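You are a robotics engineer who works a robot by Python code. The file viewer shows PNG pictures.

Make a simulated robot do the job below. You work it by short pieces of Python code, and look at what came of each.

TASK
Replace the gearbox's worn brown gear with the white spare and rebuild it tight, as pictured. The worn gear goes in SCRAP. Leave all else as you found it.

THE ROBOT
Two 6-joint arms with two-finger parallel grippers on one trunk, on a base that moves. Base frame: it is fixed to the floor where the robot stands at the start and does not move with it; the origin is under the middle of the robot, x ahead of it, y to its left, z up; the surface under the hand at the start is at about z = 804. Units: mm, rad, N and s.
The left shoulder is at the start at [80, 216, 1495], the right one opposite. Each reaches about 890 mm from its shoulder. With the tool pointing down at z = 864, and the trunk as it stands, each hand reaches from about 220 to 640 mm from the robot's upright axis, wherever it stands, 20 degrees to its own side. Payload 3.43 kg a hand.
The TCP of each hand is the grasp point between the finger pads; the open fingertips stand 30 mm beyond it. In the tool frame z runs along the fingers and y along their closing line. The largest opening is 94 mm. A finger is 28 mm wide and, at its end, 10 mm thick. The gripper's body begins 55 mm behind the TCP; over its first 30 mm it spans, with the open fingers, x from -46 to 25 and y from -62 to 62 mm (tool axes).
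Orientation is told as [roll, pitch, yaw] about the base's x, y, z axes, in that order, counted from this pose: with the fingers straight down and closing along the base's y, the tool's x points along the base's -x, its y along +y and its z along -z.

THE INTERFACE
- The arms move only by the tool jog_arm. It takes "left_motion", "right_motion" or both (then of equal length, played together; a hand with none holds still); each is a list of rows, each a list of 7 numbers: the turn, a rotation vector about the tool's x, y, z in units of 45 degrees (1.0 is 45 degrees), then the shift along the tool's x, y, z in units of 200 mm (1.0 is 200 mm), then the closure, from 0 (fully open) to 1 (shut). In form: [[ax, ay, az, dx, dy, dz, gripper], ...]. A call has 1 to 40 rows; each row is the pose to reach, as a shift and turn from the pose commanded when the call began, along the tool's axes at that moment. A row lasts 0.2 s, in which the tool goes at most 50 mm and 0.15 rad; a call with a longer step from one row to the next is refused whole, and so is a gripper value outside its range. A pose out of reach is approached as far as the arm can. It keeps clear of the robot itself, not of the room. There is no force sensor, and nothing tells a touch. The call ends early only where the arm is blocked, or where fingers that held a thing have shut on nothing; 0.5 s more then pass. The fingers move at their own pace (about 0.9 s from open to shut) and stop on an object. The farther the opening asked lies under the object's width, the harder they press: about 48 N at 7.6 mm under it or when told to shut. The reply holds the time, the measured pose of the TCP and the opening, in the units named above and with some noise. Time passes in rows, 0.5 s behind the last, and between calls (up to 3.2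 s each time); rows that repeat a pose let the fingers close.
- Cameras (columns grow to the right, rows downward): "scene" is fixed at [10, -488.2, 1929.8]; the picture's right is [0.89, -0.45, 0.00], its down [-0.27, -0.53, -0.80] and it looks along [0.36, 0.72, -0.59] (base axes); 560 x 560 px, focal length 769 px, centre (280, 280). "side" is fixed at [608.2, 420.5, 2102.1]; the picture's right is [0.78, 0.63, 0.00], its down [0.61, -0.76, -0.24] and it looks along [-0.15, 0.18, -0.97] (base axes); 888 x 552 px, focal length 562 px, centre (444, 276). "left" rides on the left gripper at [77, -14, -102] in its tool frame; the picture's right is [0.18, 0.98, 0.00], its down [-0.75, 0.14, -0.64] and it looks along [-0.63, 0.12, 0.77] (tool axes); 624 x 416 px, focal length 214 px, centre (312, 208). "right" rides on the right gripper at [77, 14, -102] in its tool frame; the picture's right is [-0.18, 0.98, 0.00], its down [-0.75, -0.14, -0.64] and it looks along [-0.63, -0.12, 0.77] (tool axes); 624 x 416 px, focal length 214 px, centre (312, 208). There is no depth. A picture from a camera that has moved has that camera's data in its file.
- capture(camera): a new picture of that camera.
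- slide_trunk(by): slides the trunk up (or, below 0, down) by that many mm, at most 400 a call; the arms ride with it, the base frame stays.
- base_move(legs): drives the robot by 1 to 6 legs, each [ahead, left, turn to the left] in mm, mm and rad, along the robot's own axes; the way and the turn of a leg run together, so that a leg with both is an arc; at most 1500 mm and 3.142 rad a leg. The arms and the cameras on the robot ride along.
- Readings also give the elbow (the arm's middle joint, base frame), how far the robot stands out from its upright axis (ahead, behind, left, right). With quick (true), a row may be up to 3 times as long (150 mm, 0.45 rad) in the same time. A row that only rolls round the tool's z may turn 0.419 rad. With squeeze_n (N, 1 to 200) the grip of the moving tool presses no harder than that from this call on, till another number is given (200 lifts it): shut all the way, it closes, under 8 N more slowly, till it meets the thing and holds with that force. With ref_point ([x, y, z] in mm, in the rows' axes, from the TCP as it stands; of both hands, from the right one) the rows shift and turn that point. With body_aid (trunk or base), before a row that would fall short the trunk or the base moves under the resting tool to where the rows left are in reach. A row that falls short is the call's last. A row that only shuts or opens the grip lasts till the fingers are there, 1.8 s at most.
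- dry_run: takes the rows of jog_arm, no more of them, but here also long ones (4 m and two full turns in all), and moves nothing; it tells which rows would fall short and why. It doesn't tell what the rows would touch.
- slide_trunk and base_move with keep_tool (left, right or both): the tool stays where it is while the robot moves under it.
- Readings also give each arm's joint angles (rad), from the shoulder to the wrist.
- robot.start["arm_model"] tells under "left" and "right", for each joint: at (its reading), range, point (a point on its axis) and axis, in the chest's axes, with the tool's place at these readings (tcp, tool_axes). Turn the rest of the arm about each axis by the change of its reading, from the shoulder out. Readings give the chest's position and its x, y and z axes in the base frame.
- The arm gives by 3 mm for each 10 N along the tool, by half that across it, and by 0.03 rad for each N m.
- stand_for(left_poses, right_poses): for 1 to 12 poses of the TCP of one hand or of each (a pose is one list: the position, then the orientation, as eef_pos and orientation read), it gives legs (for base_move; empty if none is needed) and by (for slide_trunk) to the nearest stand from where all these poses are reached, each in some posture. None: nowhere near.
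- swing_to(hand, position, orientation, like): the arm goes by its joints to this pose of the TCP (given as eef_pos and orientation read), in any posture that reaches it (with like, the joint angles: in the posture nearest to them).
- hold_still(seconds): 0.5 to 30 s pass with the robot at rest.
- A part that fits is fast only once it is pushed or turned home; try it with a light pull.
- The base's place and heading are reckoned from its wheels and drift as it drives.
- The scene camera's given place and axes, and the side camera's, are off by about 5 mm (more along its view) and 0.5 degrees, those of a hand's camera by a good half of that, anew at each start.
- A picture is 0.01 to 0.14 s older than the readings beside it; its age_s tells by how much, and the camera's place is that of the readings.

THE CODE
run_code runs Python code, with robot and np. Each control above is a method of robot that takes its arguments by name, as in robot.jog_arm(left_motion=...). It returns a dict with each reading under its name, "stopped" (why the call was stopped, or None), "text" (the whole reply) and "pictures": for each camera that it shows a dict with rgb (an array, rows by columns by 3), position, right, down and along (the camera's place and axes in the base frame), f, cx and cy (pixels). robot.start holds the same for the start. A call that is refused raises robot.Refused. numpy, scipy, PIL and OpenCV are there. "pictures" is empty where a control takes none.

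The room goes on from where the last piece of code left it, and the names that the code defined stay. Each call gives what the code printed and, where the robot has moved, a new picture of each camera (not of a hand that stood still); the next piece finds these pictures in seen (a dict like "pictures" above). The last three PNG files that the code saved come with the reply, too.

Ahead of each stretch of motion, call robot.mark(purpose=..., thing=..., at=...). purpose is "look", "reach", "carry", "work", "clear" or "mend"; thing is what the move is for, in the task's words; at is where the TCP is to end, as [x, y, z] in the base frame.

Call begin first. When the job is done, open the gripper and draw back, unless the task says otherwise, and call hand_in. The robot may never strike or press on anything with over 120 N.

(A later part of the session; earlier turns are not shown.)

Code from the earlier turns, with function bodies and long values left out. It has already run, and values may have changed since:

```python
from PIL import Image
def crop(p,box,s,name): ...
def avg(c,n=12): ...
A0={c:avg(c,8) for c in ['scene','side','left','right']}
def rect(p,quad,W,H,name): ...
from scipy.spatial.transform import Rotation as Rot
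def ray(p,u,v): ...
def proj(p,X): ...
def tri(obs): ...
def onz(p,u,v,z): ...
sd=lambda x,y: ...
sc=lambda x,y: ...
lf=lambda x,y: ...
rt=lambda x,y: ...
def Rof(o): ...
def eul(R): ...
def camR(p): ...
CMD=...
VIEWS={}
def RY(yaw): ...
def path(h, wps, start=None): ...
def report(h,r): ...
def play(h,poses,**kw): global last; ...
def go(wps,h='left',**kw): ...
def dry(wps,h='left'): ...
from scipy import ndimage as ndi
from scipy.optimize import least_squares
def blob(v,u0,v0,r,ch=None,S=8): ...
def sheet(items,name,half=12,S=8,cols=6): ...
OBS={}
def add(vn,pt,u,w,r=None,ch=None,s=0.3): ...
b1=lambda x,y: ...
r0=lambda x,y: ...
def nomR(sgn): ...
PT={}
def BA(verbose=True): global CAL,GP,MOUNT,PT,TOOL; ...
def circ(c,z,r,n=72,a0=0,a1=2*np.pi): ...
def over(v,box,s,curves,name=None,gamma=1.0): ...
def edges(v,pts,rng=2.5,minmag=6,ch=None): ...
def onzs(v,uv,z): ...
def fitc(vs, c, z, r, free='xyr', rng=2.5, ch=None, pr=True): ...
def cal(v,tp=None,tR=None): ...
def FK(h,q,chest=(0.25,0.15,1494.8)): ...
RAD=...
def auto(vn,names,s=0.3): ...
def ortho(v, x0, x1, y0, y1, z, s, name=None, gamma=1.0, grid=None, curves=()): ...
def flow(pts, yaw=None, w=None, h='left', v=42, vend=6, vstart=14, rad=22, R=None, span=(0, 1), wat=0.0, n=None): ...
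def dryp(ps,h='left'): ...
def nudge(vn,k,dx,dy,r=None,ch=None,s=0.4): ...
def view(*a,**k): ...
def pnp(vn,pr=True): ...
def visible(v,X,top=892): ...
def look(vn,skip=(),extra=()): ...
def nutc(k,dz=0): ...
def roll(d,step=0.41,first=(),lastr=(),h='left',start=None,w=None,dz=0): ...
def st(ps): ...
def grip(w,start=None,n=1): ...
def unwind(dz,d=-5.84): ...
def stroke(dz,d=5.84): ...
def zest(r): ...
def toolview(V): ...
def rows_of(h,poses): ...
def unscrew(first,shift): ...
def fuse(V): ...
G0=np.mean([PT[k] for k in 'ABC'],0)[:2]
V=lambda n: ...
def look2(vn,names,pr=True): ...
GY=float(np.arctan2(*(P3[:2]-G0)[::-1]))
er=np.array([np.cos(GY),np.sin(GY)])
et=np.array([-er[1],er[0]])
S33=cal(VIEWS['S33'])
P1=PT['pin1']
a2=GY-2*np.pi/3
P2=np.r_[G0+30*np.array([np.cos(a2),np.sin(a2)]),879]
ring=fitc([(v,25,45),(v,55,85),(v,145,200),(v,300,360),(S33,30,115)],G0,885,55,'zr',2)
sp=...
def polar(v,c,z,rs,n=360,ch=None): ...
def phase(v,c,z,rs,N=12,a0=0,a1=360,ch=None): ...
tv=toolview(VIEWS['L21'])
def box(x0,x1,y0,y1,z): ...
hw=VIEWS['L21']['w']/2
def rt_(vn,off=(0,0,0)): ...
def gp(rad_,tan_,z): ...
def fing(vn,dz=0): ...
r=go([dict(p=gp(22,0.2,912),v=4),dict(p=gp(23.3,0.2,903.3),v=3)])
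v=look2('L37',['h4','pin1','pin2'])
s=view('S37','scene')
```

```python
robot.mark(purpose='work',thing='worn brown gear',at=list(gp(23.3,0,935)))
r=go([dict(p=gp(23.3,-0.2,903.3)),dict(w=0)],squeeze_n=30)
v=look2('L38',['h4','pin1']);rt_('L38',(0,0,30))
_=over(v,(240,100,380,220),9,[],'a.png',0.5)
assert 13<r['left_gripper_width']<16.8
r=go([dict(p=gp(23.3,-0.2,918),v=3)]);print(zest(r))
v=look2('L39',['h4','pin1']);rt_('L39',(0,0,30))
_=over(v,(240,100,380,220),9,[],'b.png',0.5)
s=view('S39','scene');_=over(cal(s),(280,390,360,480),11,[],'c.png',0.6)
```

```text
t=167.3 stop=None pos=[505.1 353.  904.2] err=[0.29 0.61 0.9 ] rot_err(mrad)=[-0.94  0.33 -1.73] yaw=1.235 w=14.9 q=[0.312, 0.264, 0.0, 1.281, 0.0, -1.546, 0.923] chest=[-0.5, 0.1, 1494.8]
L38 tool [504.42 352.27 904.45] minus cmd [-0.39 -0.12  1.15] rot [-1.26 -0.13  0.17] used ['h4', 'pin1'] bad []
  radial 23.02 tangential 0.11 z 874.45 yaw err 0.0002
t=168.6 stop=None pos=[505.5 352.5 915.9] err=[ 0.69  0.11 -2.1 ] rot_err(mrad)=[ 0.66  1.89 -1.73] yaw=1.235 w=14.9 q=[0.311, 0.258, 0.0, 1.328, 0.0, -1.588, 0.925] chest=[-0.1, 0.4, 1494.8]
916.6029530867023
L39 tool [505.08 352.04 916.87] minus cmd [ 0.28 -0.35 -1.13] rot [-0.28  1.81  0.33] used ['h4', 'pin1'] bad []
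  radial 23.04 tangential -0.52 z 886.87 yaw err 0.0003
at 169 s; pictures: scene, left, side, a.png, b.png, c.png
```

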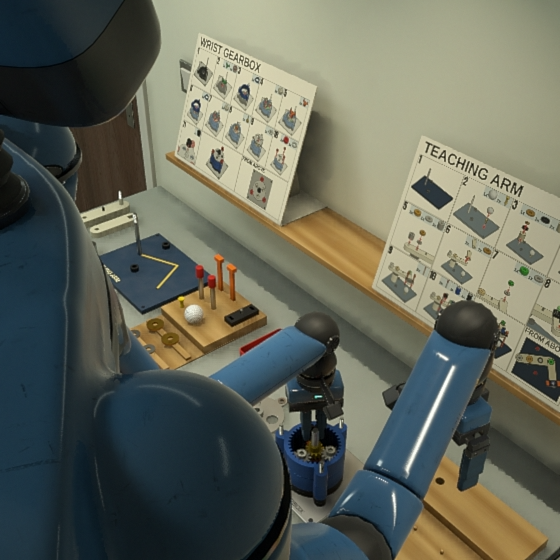

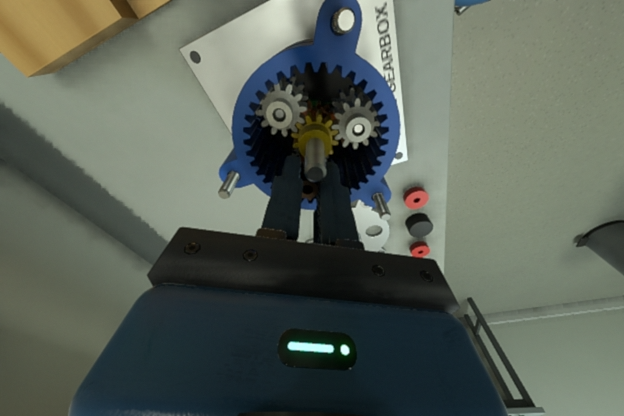

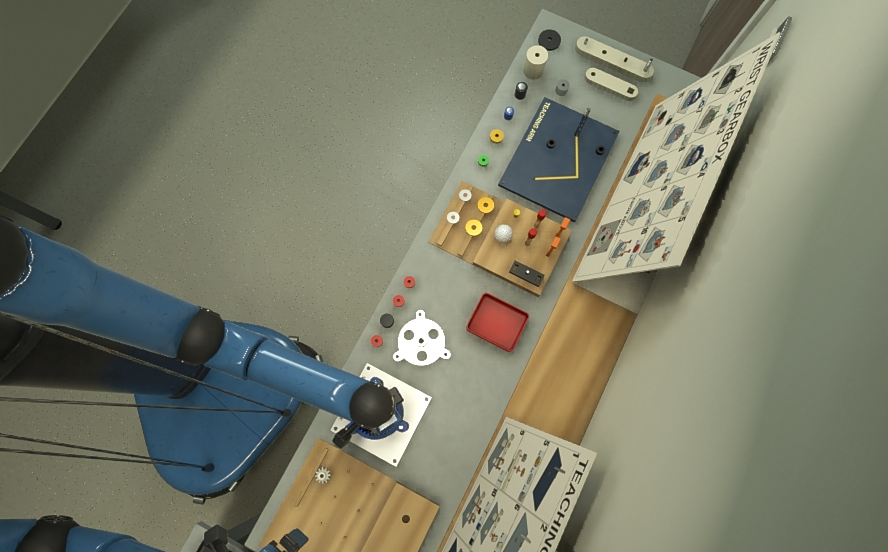

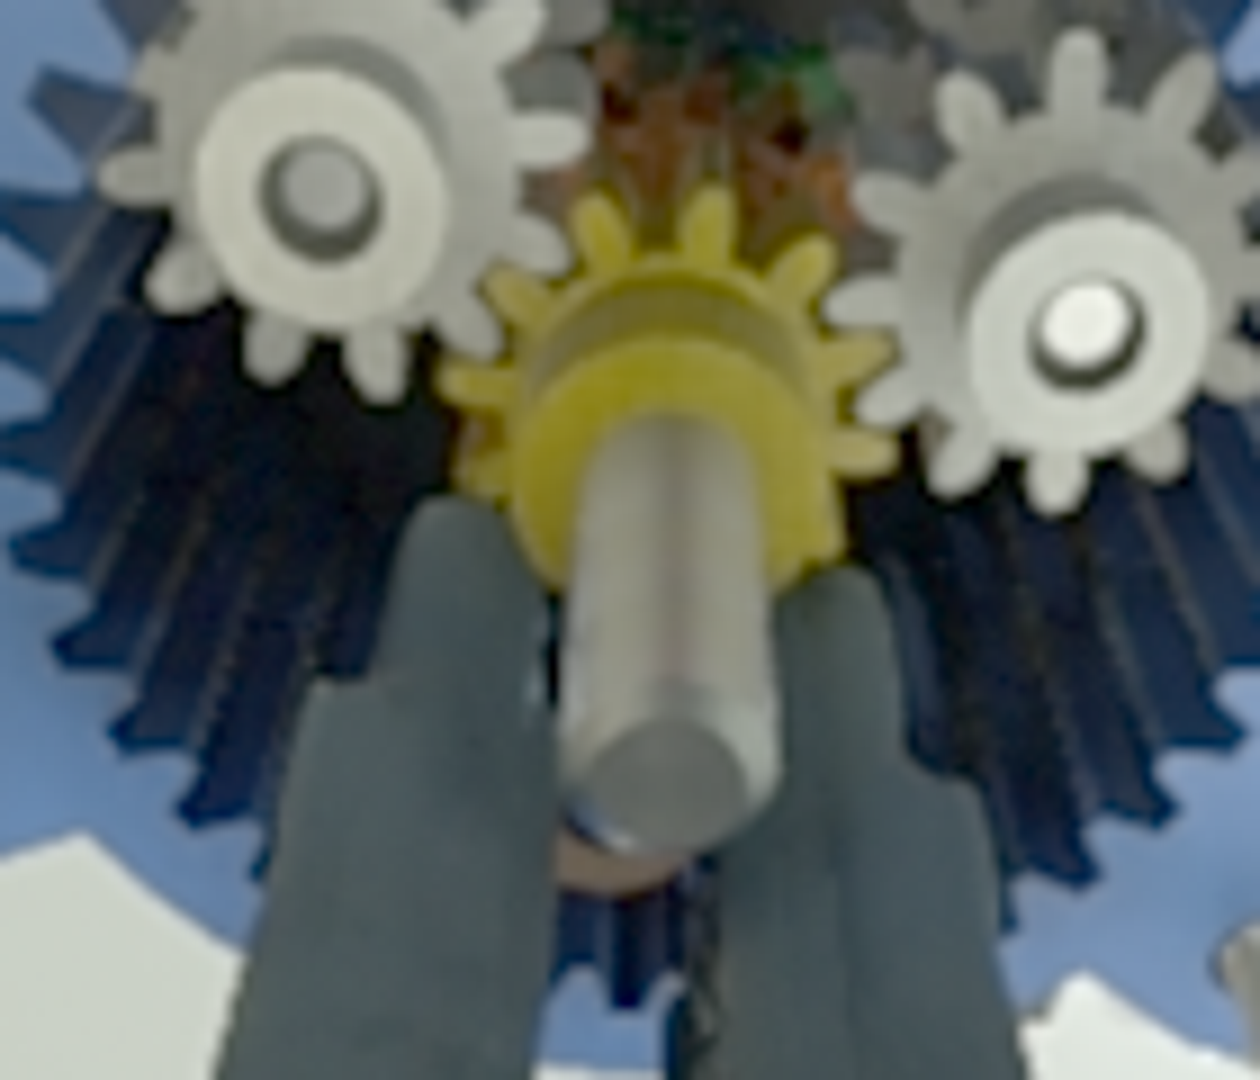

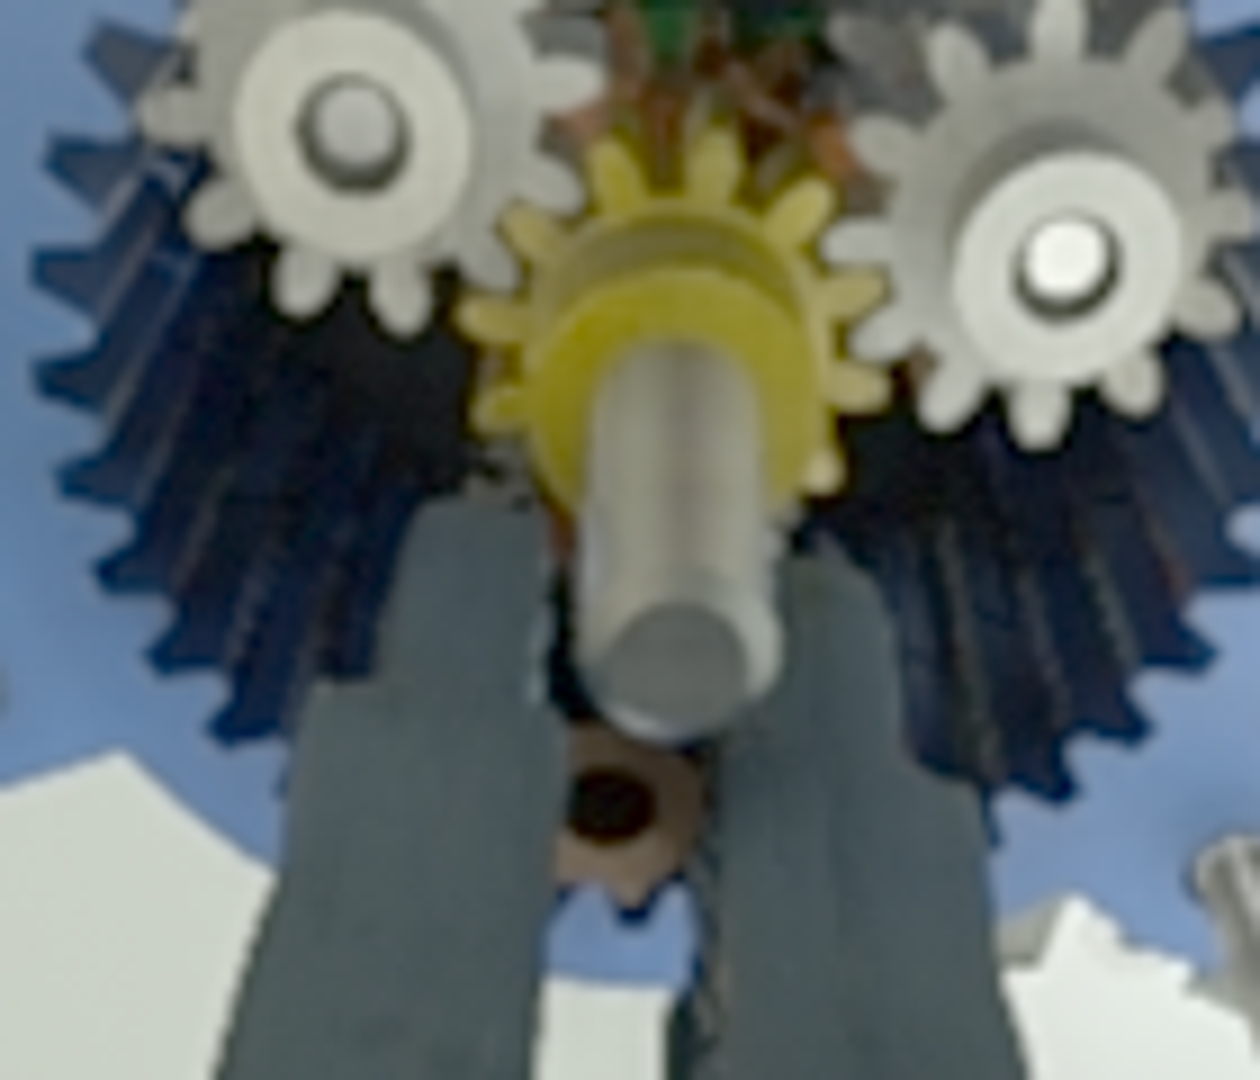

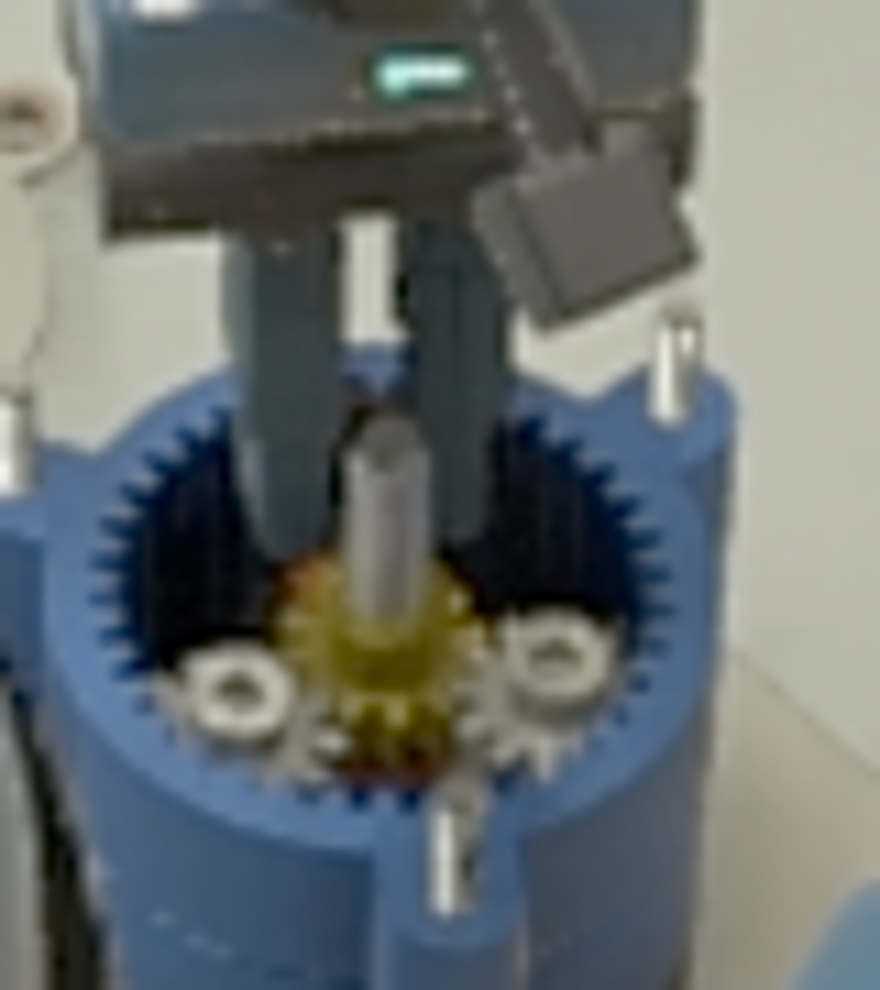

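```python
r=go([dict(p=gp(23.3,0,934),v=4),dict(p=gp(25,0,952),v=9),dict(p=gp(28,0,972),v=12)])
v=look2('L40',['h2','h4','hole'])
_=over(v,(240,70,380,220),8,[],'b.png',0.5)
s=view('S40','scene');_=over(cal(s),(280,380,360,480),11,[],'c.png',0.6)
for tgt in ([566,650],[558,642]):
  for tilt in (15,20,25,30):
    az=np.arctan2(tgt[1]-216,tgt[0]-80);Rt=Rot.from_rotvec(np.array([np.sin(az),-np.cos(az),0])*np.deg2rad(tilt)).as_matrix()@RY(GY)
    p=np.r_[tgt,802+17.5*np.sin(np.deg2rad(tilt))]-Rt@np.array([-7,0,44.5]);wr=p-Rt[:,2]*205
    print(tgt,tilt,p,Rt[:,2],np.linalg.norm(wr-[80,216,1435]))
from scipy.optimize import fsolve
def IK(p,R,chest,q0):
    def f(x):
        q=[x[0],x[1],0,*x[2:]];a,b=FK('left',q,chest);return np.r_[a-p,300*Rot.from_matrix(b@R.T).as_rotvec()]
    s=least_squares(f,[q0[0],q0[1],*q0[3:]]);return s.x,s.cost
for p in ([477,270,972],[477,270,960],[454,378,972],[488,153,950],[488,153,975],[504,352,975]): print(p,IK(np.array(p),RY(1),(0,0,1435),last['left_joint angles']))
print(tri([(A0['side'],573,281),(A0['scene'],281,226)]))
```

```text
t=171.0 stop=None pos=[505.1 356.6 971.9] err=[-1.06 -0.29 -0.1 ] rot_err(mrad)=[ 0.    0.   -1.73] yaw=1.235 w=14.9 q=[0.319, 0.264, 0.0, 1.492, 0.0, -1.758, 0.916] chest=[-0.3, 0.3, 1494.8]
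L40 tool [506.32 356.83 971.69] minus cmd [ 0.16 -0.06 -0.31] rot [-0.04  0.35 -0.86] used ['h2', 'h4'] bad []
[566, 650] 15 [555.27 635.85 847.93] [ 0.19  0.17 -0.97] 699.3172144356846
[566, 650] 20 [552.63 633.5  847.71] [ 0.26  0.23 -0.94] 685.5050467194537
[566, 650] 25 [550.1  631.24 847.14] [ 0.32  0.28 -0.91] 673.7249985515656
[566, 650] 30 [547.72 629.11 846.23] [ 0.37  0.33 -0.87] 664.1676400133478
[558, 642] 15 [547.26 627.86 847.93] [ 0.19  0.17 -0.97] 689.9622742216426
[558, 642] 20 [544.62 625.51 847.71] [ 0.26  0.23 -0.94] 676.3027465824515
[558, 642] 25 [542.09 623.26 847.14] [ 0.32  0.28 -0.91] 664.6975206772549
[558, 642] 30 [539.71 621.13 846.23] [ 0.37  0.33 -0.87] 655.3366782387285
[477, 270, 972] (array([ 0.14,  0.16,  1.82,  0.  , -1.98,  0.86]), np.float64(1.721456113424121e-26))
[477, 270, 960] (array([ 0.14,  0.15,  1.79,  0.  , -1.95,  0.86]), np.float64(1.1399895969096295e-26))
[454, 378, 972] (array([ 0.41,  0.18,  1.8 ,  0.  , -1.98,  0.59]), np.float64(3.736526608055979e-24))
[488, 153, 950] (array([-0.15,  0.18,  1.73,  0.  , -1.91,  1.15]), np.float64(3.2991287884219367e-26))
[488, 153, 975] (array([-0.15,  0.2 ,  1.79,  0.  , -1.98,  1.15]), np.float64(5.633153238434982e-26))
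[504, 352, 975] (array([ 0.31,  0.28,  1.66,  0.  , -1.95,  0.69]), np.float64(2.1350851223483626e-26))
(array([ 648.37,  772.55, 1031.69]), [array([0.27, 0.75]), array([-0.68, -0.13])])
at 171 s; pictures: scene, left, side, b.png, c.png
```

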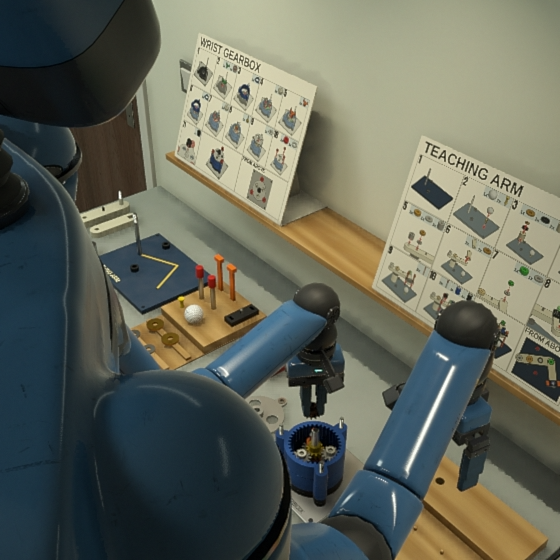

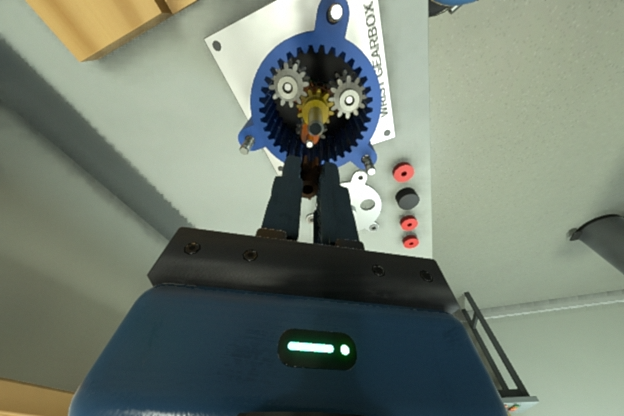

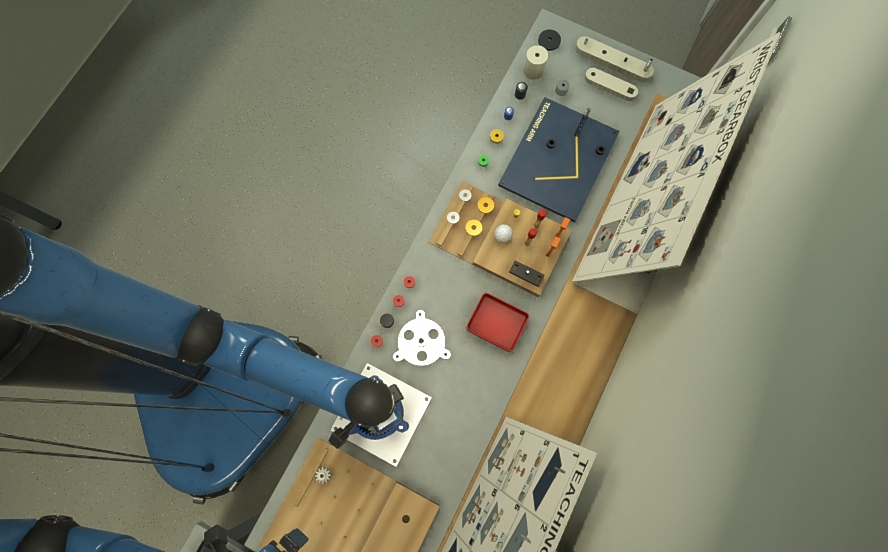

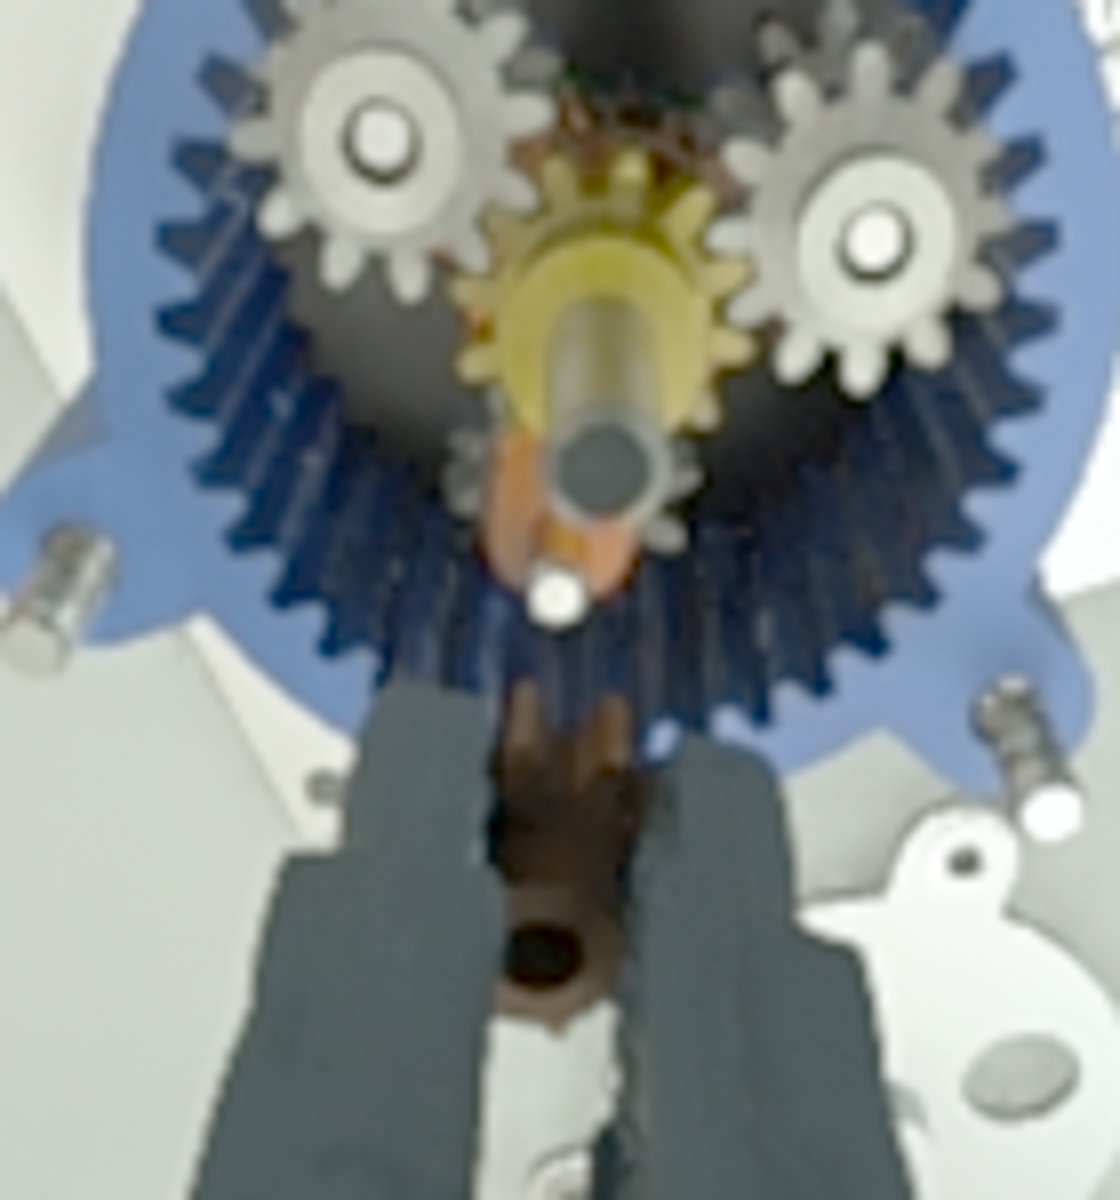

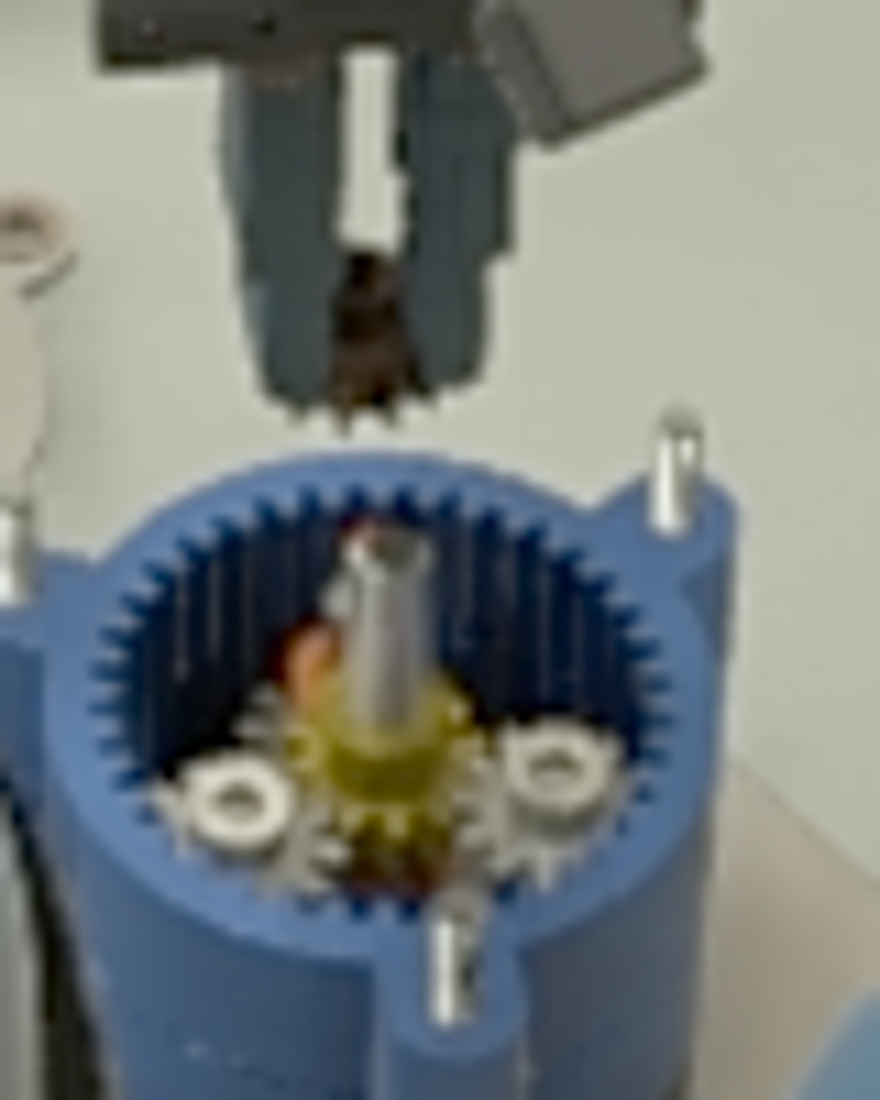

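```python
tgt=[563,646];tilt=24
az=np.arctan2(tgt[1]-216,tgt[0]-80);Rt=Rot.from_rotvec(np.array([np.sin(az),-np.cos(az),0])*np.deg2rad(tilt)).as_matrix()@RY(GY)
SP=np.r_[tgt,802+17.5*np.sin(np.deg2rad(tilt))]-Rt@np.array([-7,0,44.5])
ps=flow([[520,450,972],SP+[0,0,60]],R=Rt,span=(30,1),rad=60);txt=robot.dry_run(left_motion=rows_of('left',ps))['text'];print(len(ps),txt)
assert 'every row' in txt
robot.mark(purpose='carry',thing='worn brown gear',at=list(SP))
r=play('left',ps)
v=cal(view('L41'))
_=over(v,(150,60,470,270),4,[circ(tgt,801,17.5,30)],'a.png',0.7)
```

```text
10 every row is in reach
t=173.6 stop=None pos=[546.  628.6 906.1] err=[-1.58  0.9  -1.18] rot_err(mrad)=[ 1.82 -0.78 -4.2 ] yaw=1.272 w=14.9 q=[0.726, 0.648, 0.0, 0.604, 0.002, -0.833, 0.508] chest=[-0.3, 0.3, 1494.8]
at 174 s; pictures: scene, left, side, a.png
```

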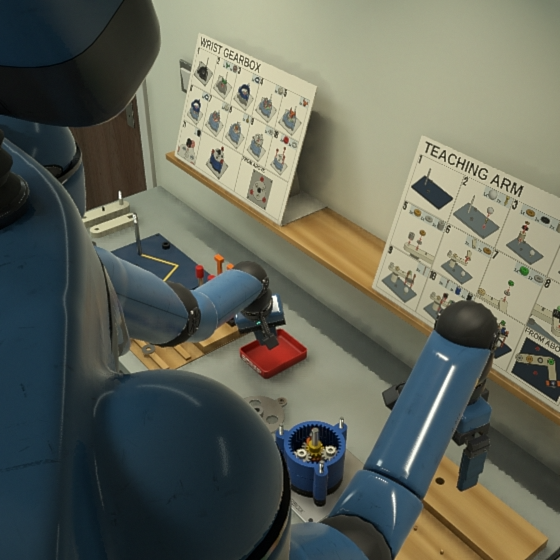

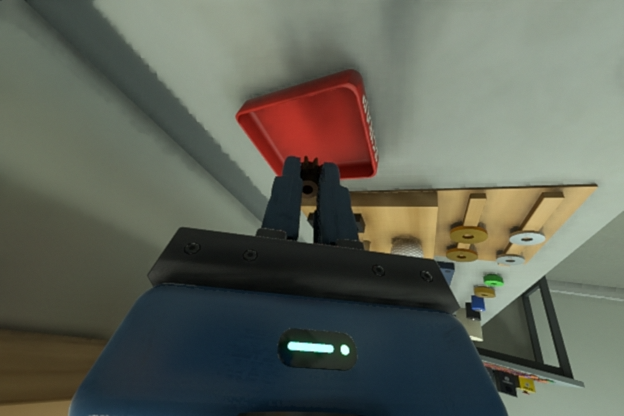

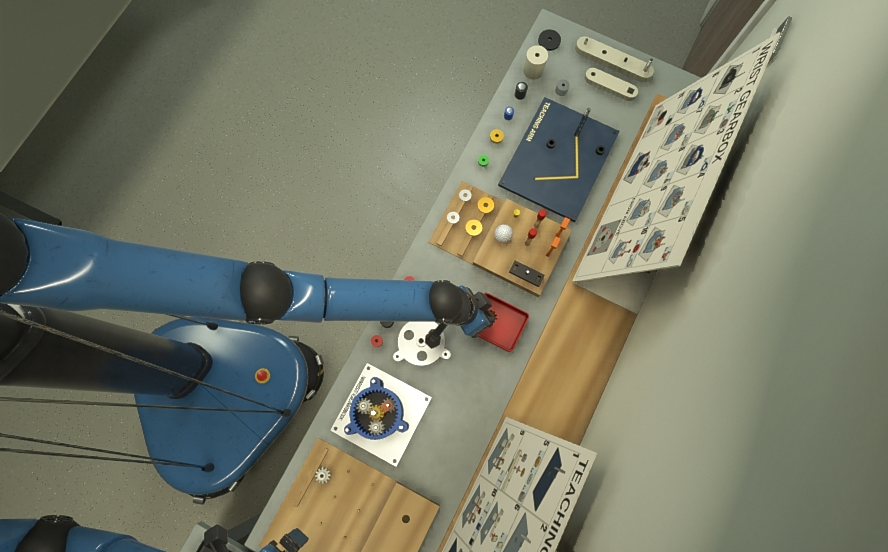

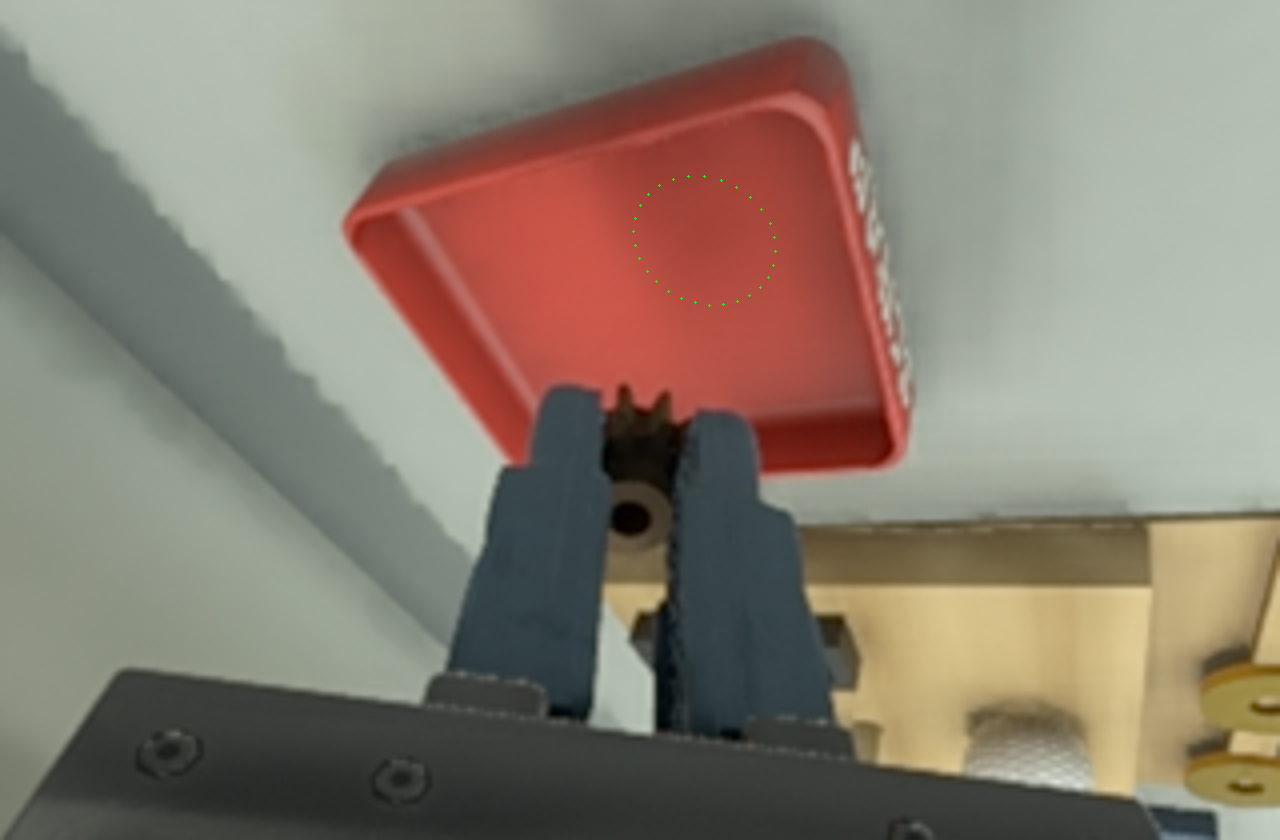

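```python
r=robot.slide_trunk(by=-59);last=r;print(r['text'])
for h in CMD: CMD[h]['p']=CMD[h]['p']+[0,0,-59]
report('left',r);report('right',r)
assert not r['stopped']
robot.mark(purpose='clear',thing='worn brown gear',at=list(CMD['left']['p']))
r=play('left',grip(28))
v=cal(view('L42'))
_=over(v,(150,60,470,270),4,[circ(tgt,801,17.5,30)],'a.png',0.7)
s=view('S42','scene',10);t_=view('T42','side',10)
a=over(cal(VIEWS['S33']),(275,415,355,475),8,[],None,0.7);b=over(cal(s),(275,415,355,475),8,[],None,0.7)
Image.fromarray(np.hstack([a,b])).save('b.png')
for n in ['L35','L36','L37','L38','L39','L40']:
    v=CAL[n];print(n)
    for k in ['pin1','pin2']:
        f=fitc([(v,0,360)],PT[k],881,8.1,'xyr',2,pr=False);print('  ',k,'%.2f %.2f r%.2f'%(f['x'],f['y'],f['r']),phase(v,[f['x'],f['y']],872,[15,16]))
    print('   sun',phase(v,G0,872,[15,16],a0=150,a1=360,ch=[.5,.5,-1]))
for n in ['L35','L40']:
    v=CAL[n]
    for k in ['pin1','pin2','pin3']:
        uv=proj(v,PT[k]);print(n,k,onz(v,*blob(v,*uv,2.8),879))
```

```text
time: 174.9
left_eef_pos: [547.5, 627.7, 848.3]
left_orientation: [-0.214, -0.365, 1.272]
left_gripper_width: 14.9
left_joint angles: [0.724, 0.649, 0.0, 0.606, 0.002, -0.833, 0.508]
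left_elbow: [268.0, 380.9, 1168.3]
right_eef_pos: [549.5, 63.3, 1061.6]
right_orientation: [0.003, -0.001, -0.001]
right_gripper_width: 94.0
right_joint angles: [-0.536, 0.63, 0.0, 1.384, 0.0, -2.011, 0.536]
right_elbow: [290.0, -91.0, 1163.9]
trunk travel left (down, up): [-768.0, 72.0]
robot x, y, heading: [0.1, -1.9, -0.004]
stands out: [603.0, 332.0, 659.0, 311.0]
chest position: [-0.1, -1.4, 1435.4]
chest axes: [[1.0, 0.0, -0.0001], [0.0, 1.0, -0.0001], [0.0001, 0.0001, 1.0]]
t=174.9 stop=None pos=[547.5 627.7 848.3] err=[-0.08 -0.    0.02] rot_err(mrad)=[ 1.82 -0.78 -4.2 ] yaw=1.272 w=14.9 q=[0.724, 0.649, 0.0, 0.606, 0.002, -0.833, 0.508] chest=[-0.1, -1.4, 1435.4]
t=174.9 stop=None pos=[ 549.5   63.3 1061.6] err=[ 0.2 -0.4 -0.3] rot_err(mrad)=[ 3. -1. -1.] yaw=-0.001 w=94.0 q=[-0.536, 0.63, 0.0, 1.384, 0.0, -2.011, 0.536] chest=[-0.1, -1.4, 1435.4]
t=175.6 stop=None pos=[547.7 627.8 848.1] err=[ 0.12  0.1  -0.18] rot_err(mrad)=[ 1.82 -0.78 -4.2 ] yaw=1.272 w=28.0 q=[0.724, 0.651, 0.0, 0.6, 0.002, -0.831, 0.508] chest=[-0.1, -1.3, 1435.4]
L35
   pin1 467.81 324.46 r8.13 (26.18, 25.84)
   pin2 516.97 308.04 r8.08 (26.34, 20.54)
   sun (11.81, 8.7)
L36
   pin1 467.37 324.54 r8.15 (25.93, 21.76)
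   pin2 516.80 308.06 r8.13 (26.81, 19.51)
   sun (11.12, 10.51)
L37
   pin1 467.45 324.65 r8.17 (25.99, 20.93)
   pin2 516.90 308.14 r8.13 (26.75, 19.9)
   sun (11.5, 12.29)
L38
   pin1 467.98 325.00 r8.18 (26.38, 22.38)
   pin2 517.16 308.50 r8.12 (26.31, 20.08)
   sun (12.2, 12.11)
L39
   pin1 467.96 324.83 r8.17 (26.03, 23.56)
   pin2 517.17 308.06 r8.14 (26.0, 19.58)
   sun (12.08, 11.12)
L40
   pin1 468.08 324.97 r8.13 (26.02, 28.92)
   pin2 517.28 308.04 r8.08 (25.59, 22.47)
   sun (12.51, 8.67)
L35 pin1 [467.83 324.4  879.  ]
L35 pin2 [517.06 307.97 879.  ]
L35 pin3 [506.78 358.73 879.  ]
L40 pin1 [467.97 324.81 879.  ]
L40 pin2 [517.19 307.68 879.  ]
L40 pin3 [507.33 358.8  879.  ]
at 176 s; pictures: scene, right, left, side, a.png, b.png
```

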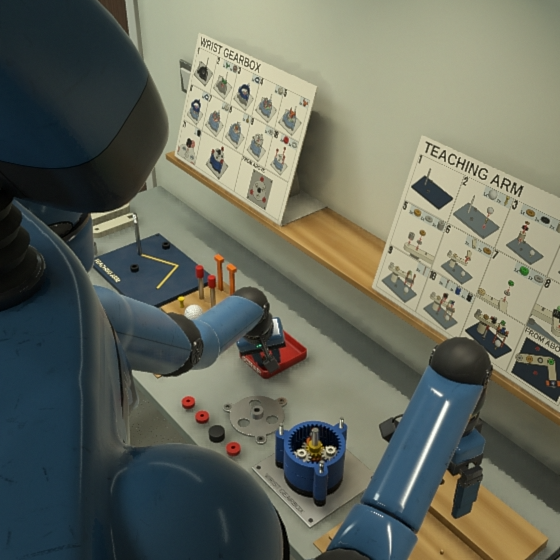

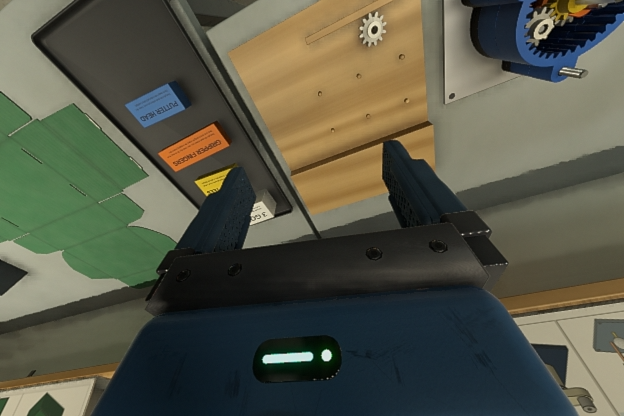

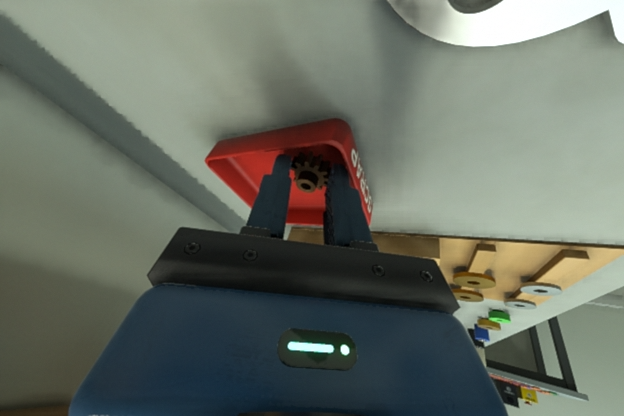

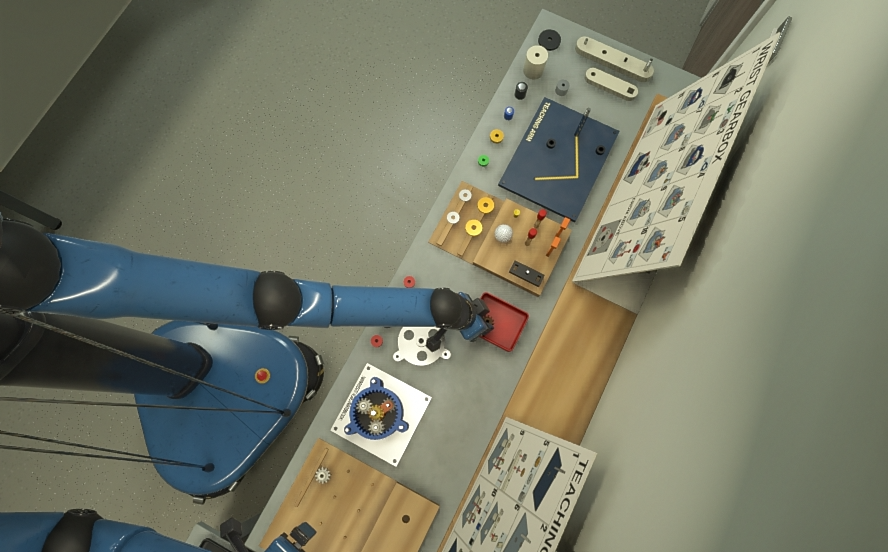

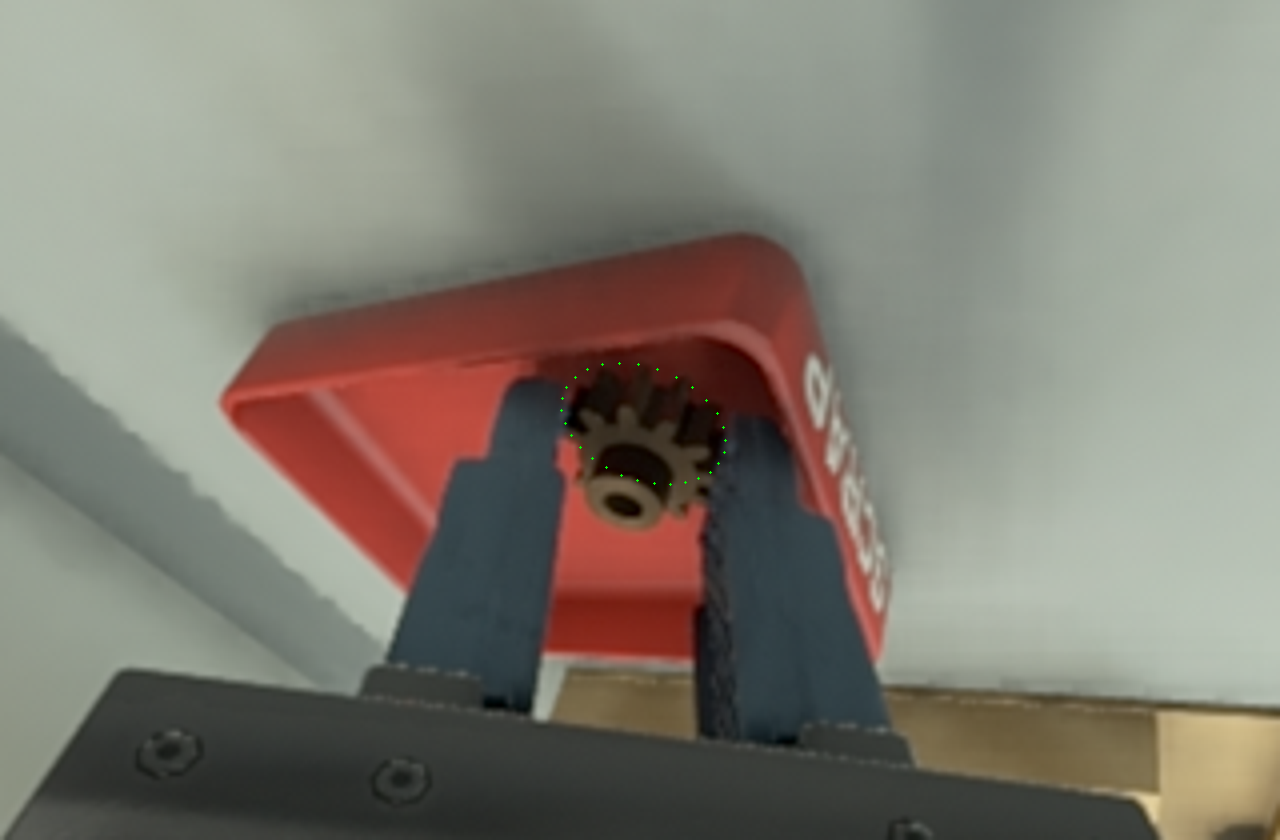

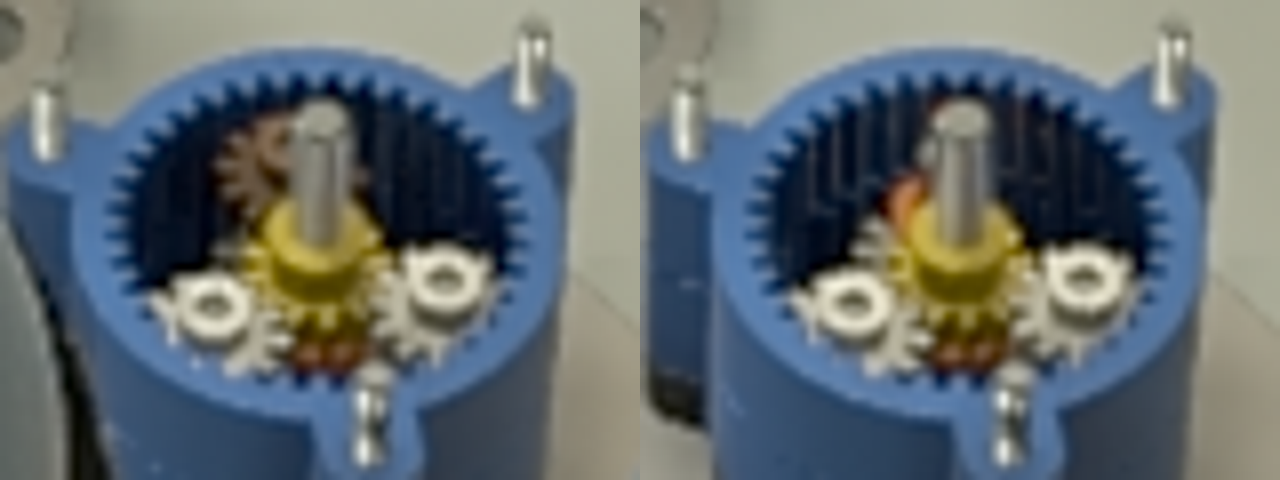

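```python
SY=GY-np.deg2rad(13.3);SPc=np.array([488.6,153.0]);es=np.array([np.cos(SY),np.sin(SY)])
g=SPc-7*es;c=CMD['left']
ps=flow([c['p']-c['R'][:,2]*70,[505,440,968],[g[0],g[1]+10,968],[g[0],g[1],925],[g[0],g[1],866]],R=RY(SY),w=24,wat=80,span=(40,-120),rad=50)
n=len(ps);rp=[];cr=CMD['right'];sh_=np.array([80,-216,0.])
for i in range(n):
    s=min(1,(i+1)/7);s=3*s*s-2*s**3;Q=Rot.from_rotvec([0,0,-0.27*s]).as_matrix()
    rp.append((sh_+Q@(cr['p']-sh_)+[0,0,-6*s],Q@cr['R'],94.))
txt=robot.dry_run(left_motion=rows_of('left',ps),right_motion=rows_of('right',rp))['text'];print(n,txt)
assert 'every row' in txt
robot.mark(purpose='reach',thing='white spare gear',at=[g[0],g[1],846.5])
r=play('left',ps,right_motion=rows_of('right',rp));CMD['right']=st(rp);report('right',r)
v=look2('L43',['h1','h4','spare'])
_=over(v,(240,100,380,220),9,[circ(SPc,823.2,8.1,24)],'a.png',0.9)
f=fitc([(v,0,360)],SPc,823.2,8.1,'xyr',2);f2=fitc([(v,0,360)],SPc,823.2,4.1,'xyr',2);print(phase(v,[f['x'],f['y']],814.1,[15,16],a0=180,a1=300,ch=[0,0,1]))
sheet([(b,VIEWS[a],o[0]) for (a,b),o in OBS.items() if a=='L43'],'b.png')
```

```text
18 every row is in reach
t=179.6 stop=None pos=[482.6 147.  864.6] err=[-2.25 -0.09 -1.4 ] rot_err(mrad)=[ 1.08  1.69 -2.61] yaw=1.002 w=23.8 q=[-0.169, 0.147, 0.0, 1.503, -0.002, -1.651, 1.175] chest=[0.1, -1.4, 1435.5]
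t=179.6 stop=None pos=[ 607.4  -71.2 1056.1] err=[0.5  0.41 0.2 ] rot_err(mrad)=[ 3.32 -2.99  2.  ] yaw=-0.268 w=94.0 q=[-0.265, 0.621, 0.0, 1.381, 0.002, -1.997, 0.534] chest=[0.1, -1.4, 1435.5]
L43 tool [482.94 146.98 864.66] minus cmd [-1.91 -0.11 -1.34] rot [ 1.23  0.87 -1.75] used ['h1'] bad ['h4', 'spare']
{'x': 485.37, 'y': 150.49, 'z': 823.2, 'r': 12.19} n 17 mad px 0.16
{'x': 489.07, 'y': 152.92, 'z': 823.2, 'r': 4.87} n 13 mad px 0.02
(11.43, 1.37)
at 180 s; pictures: scene, right, left, side, a.png, b.png
```

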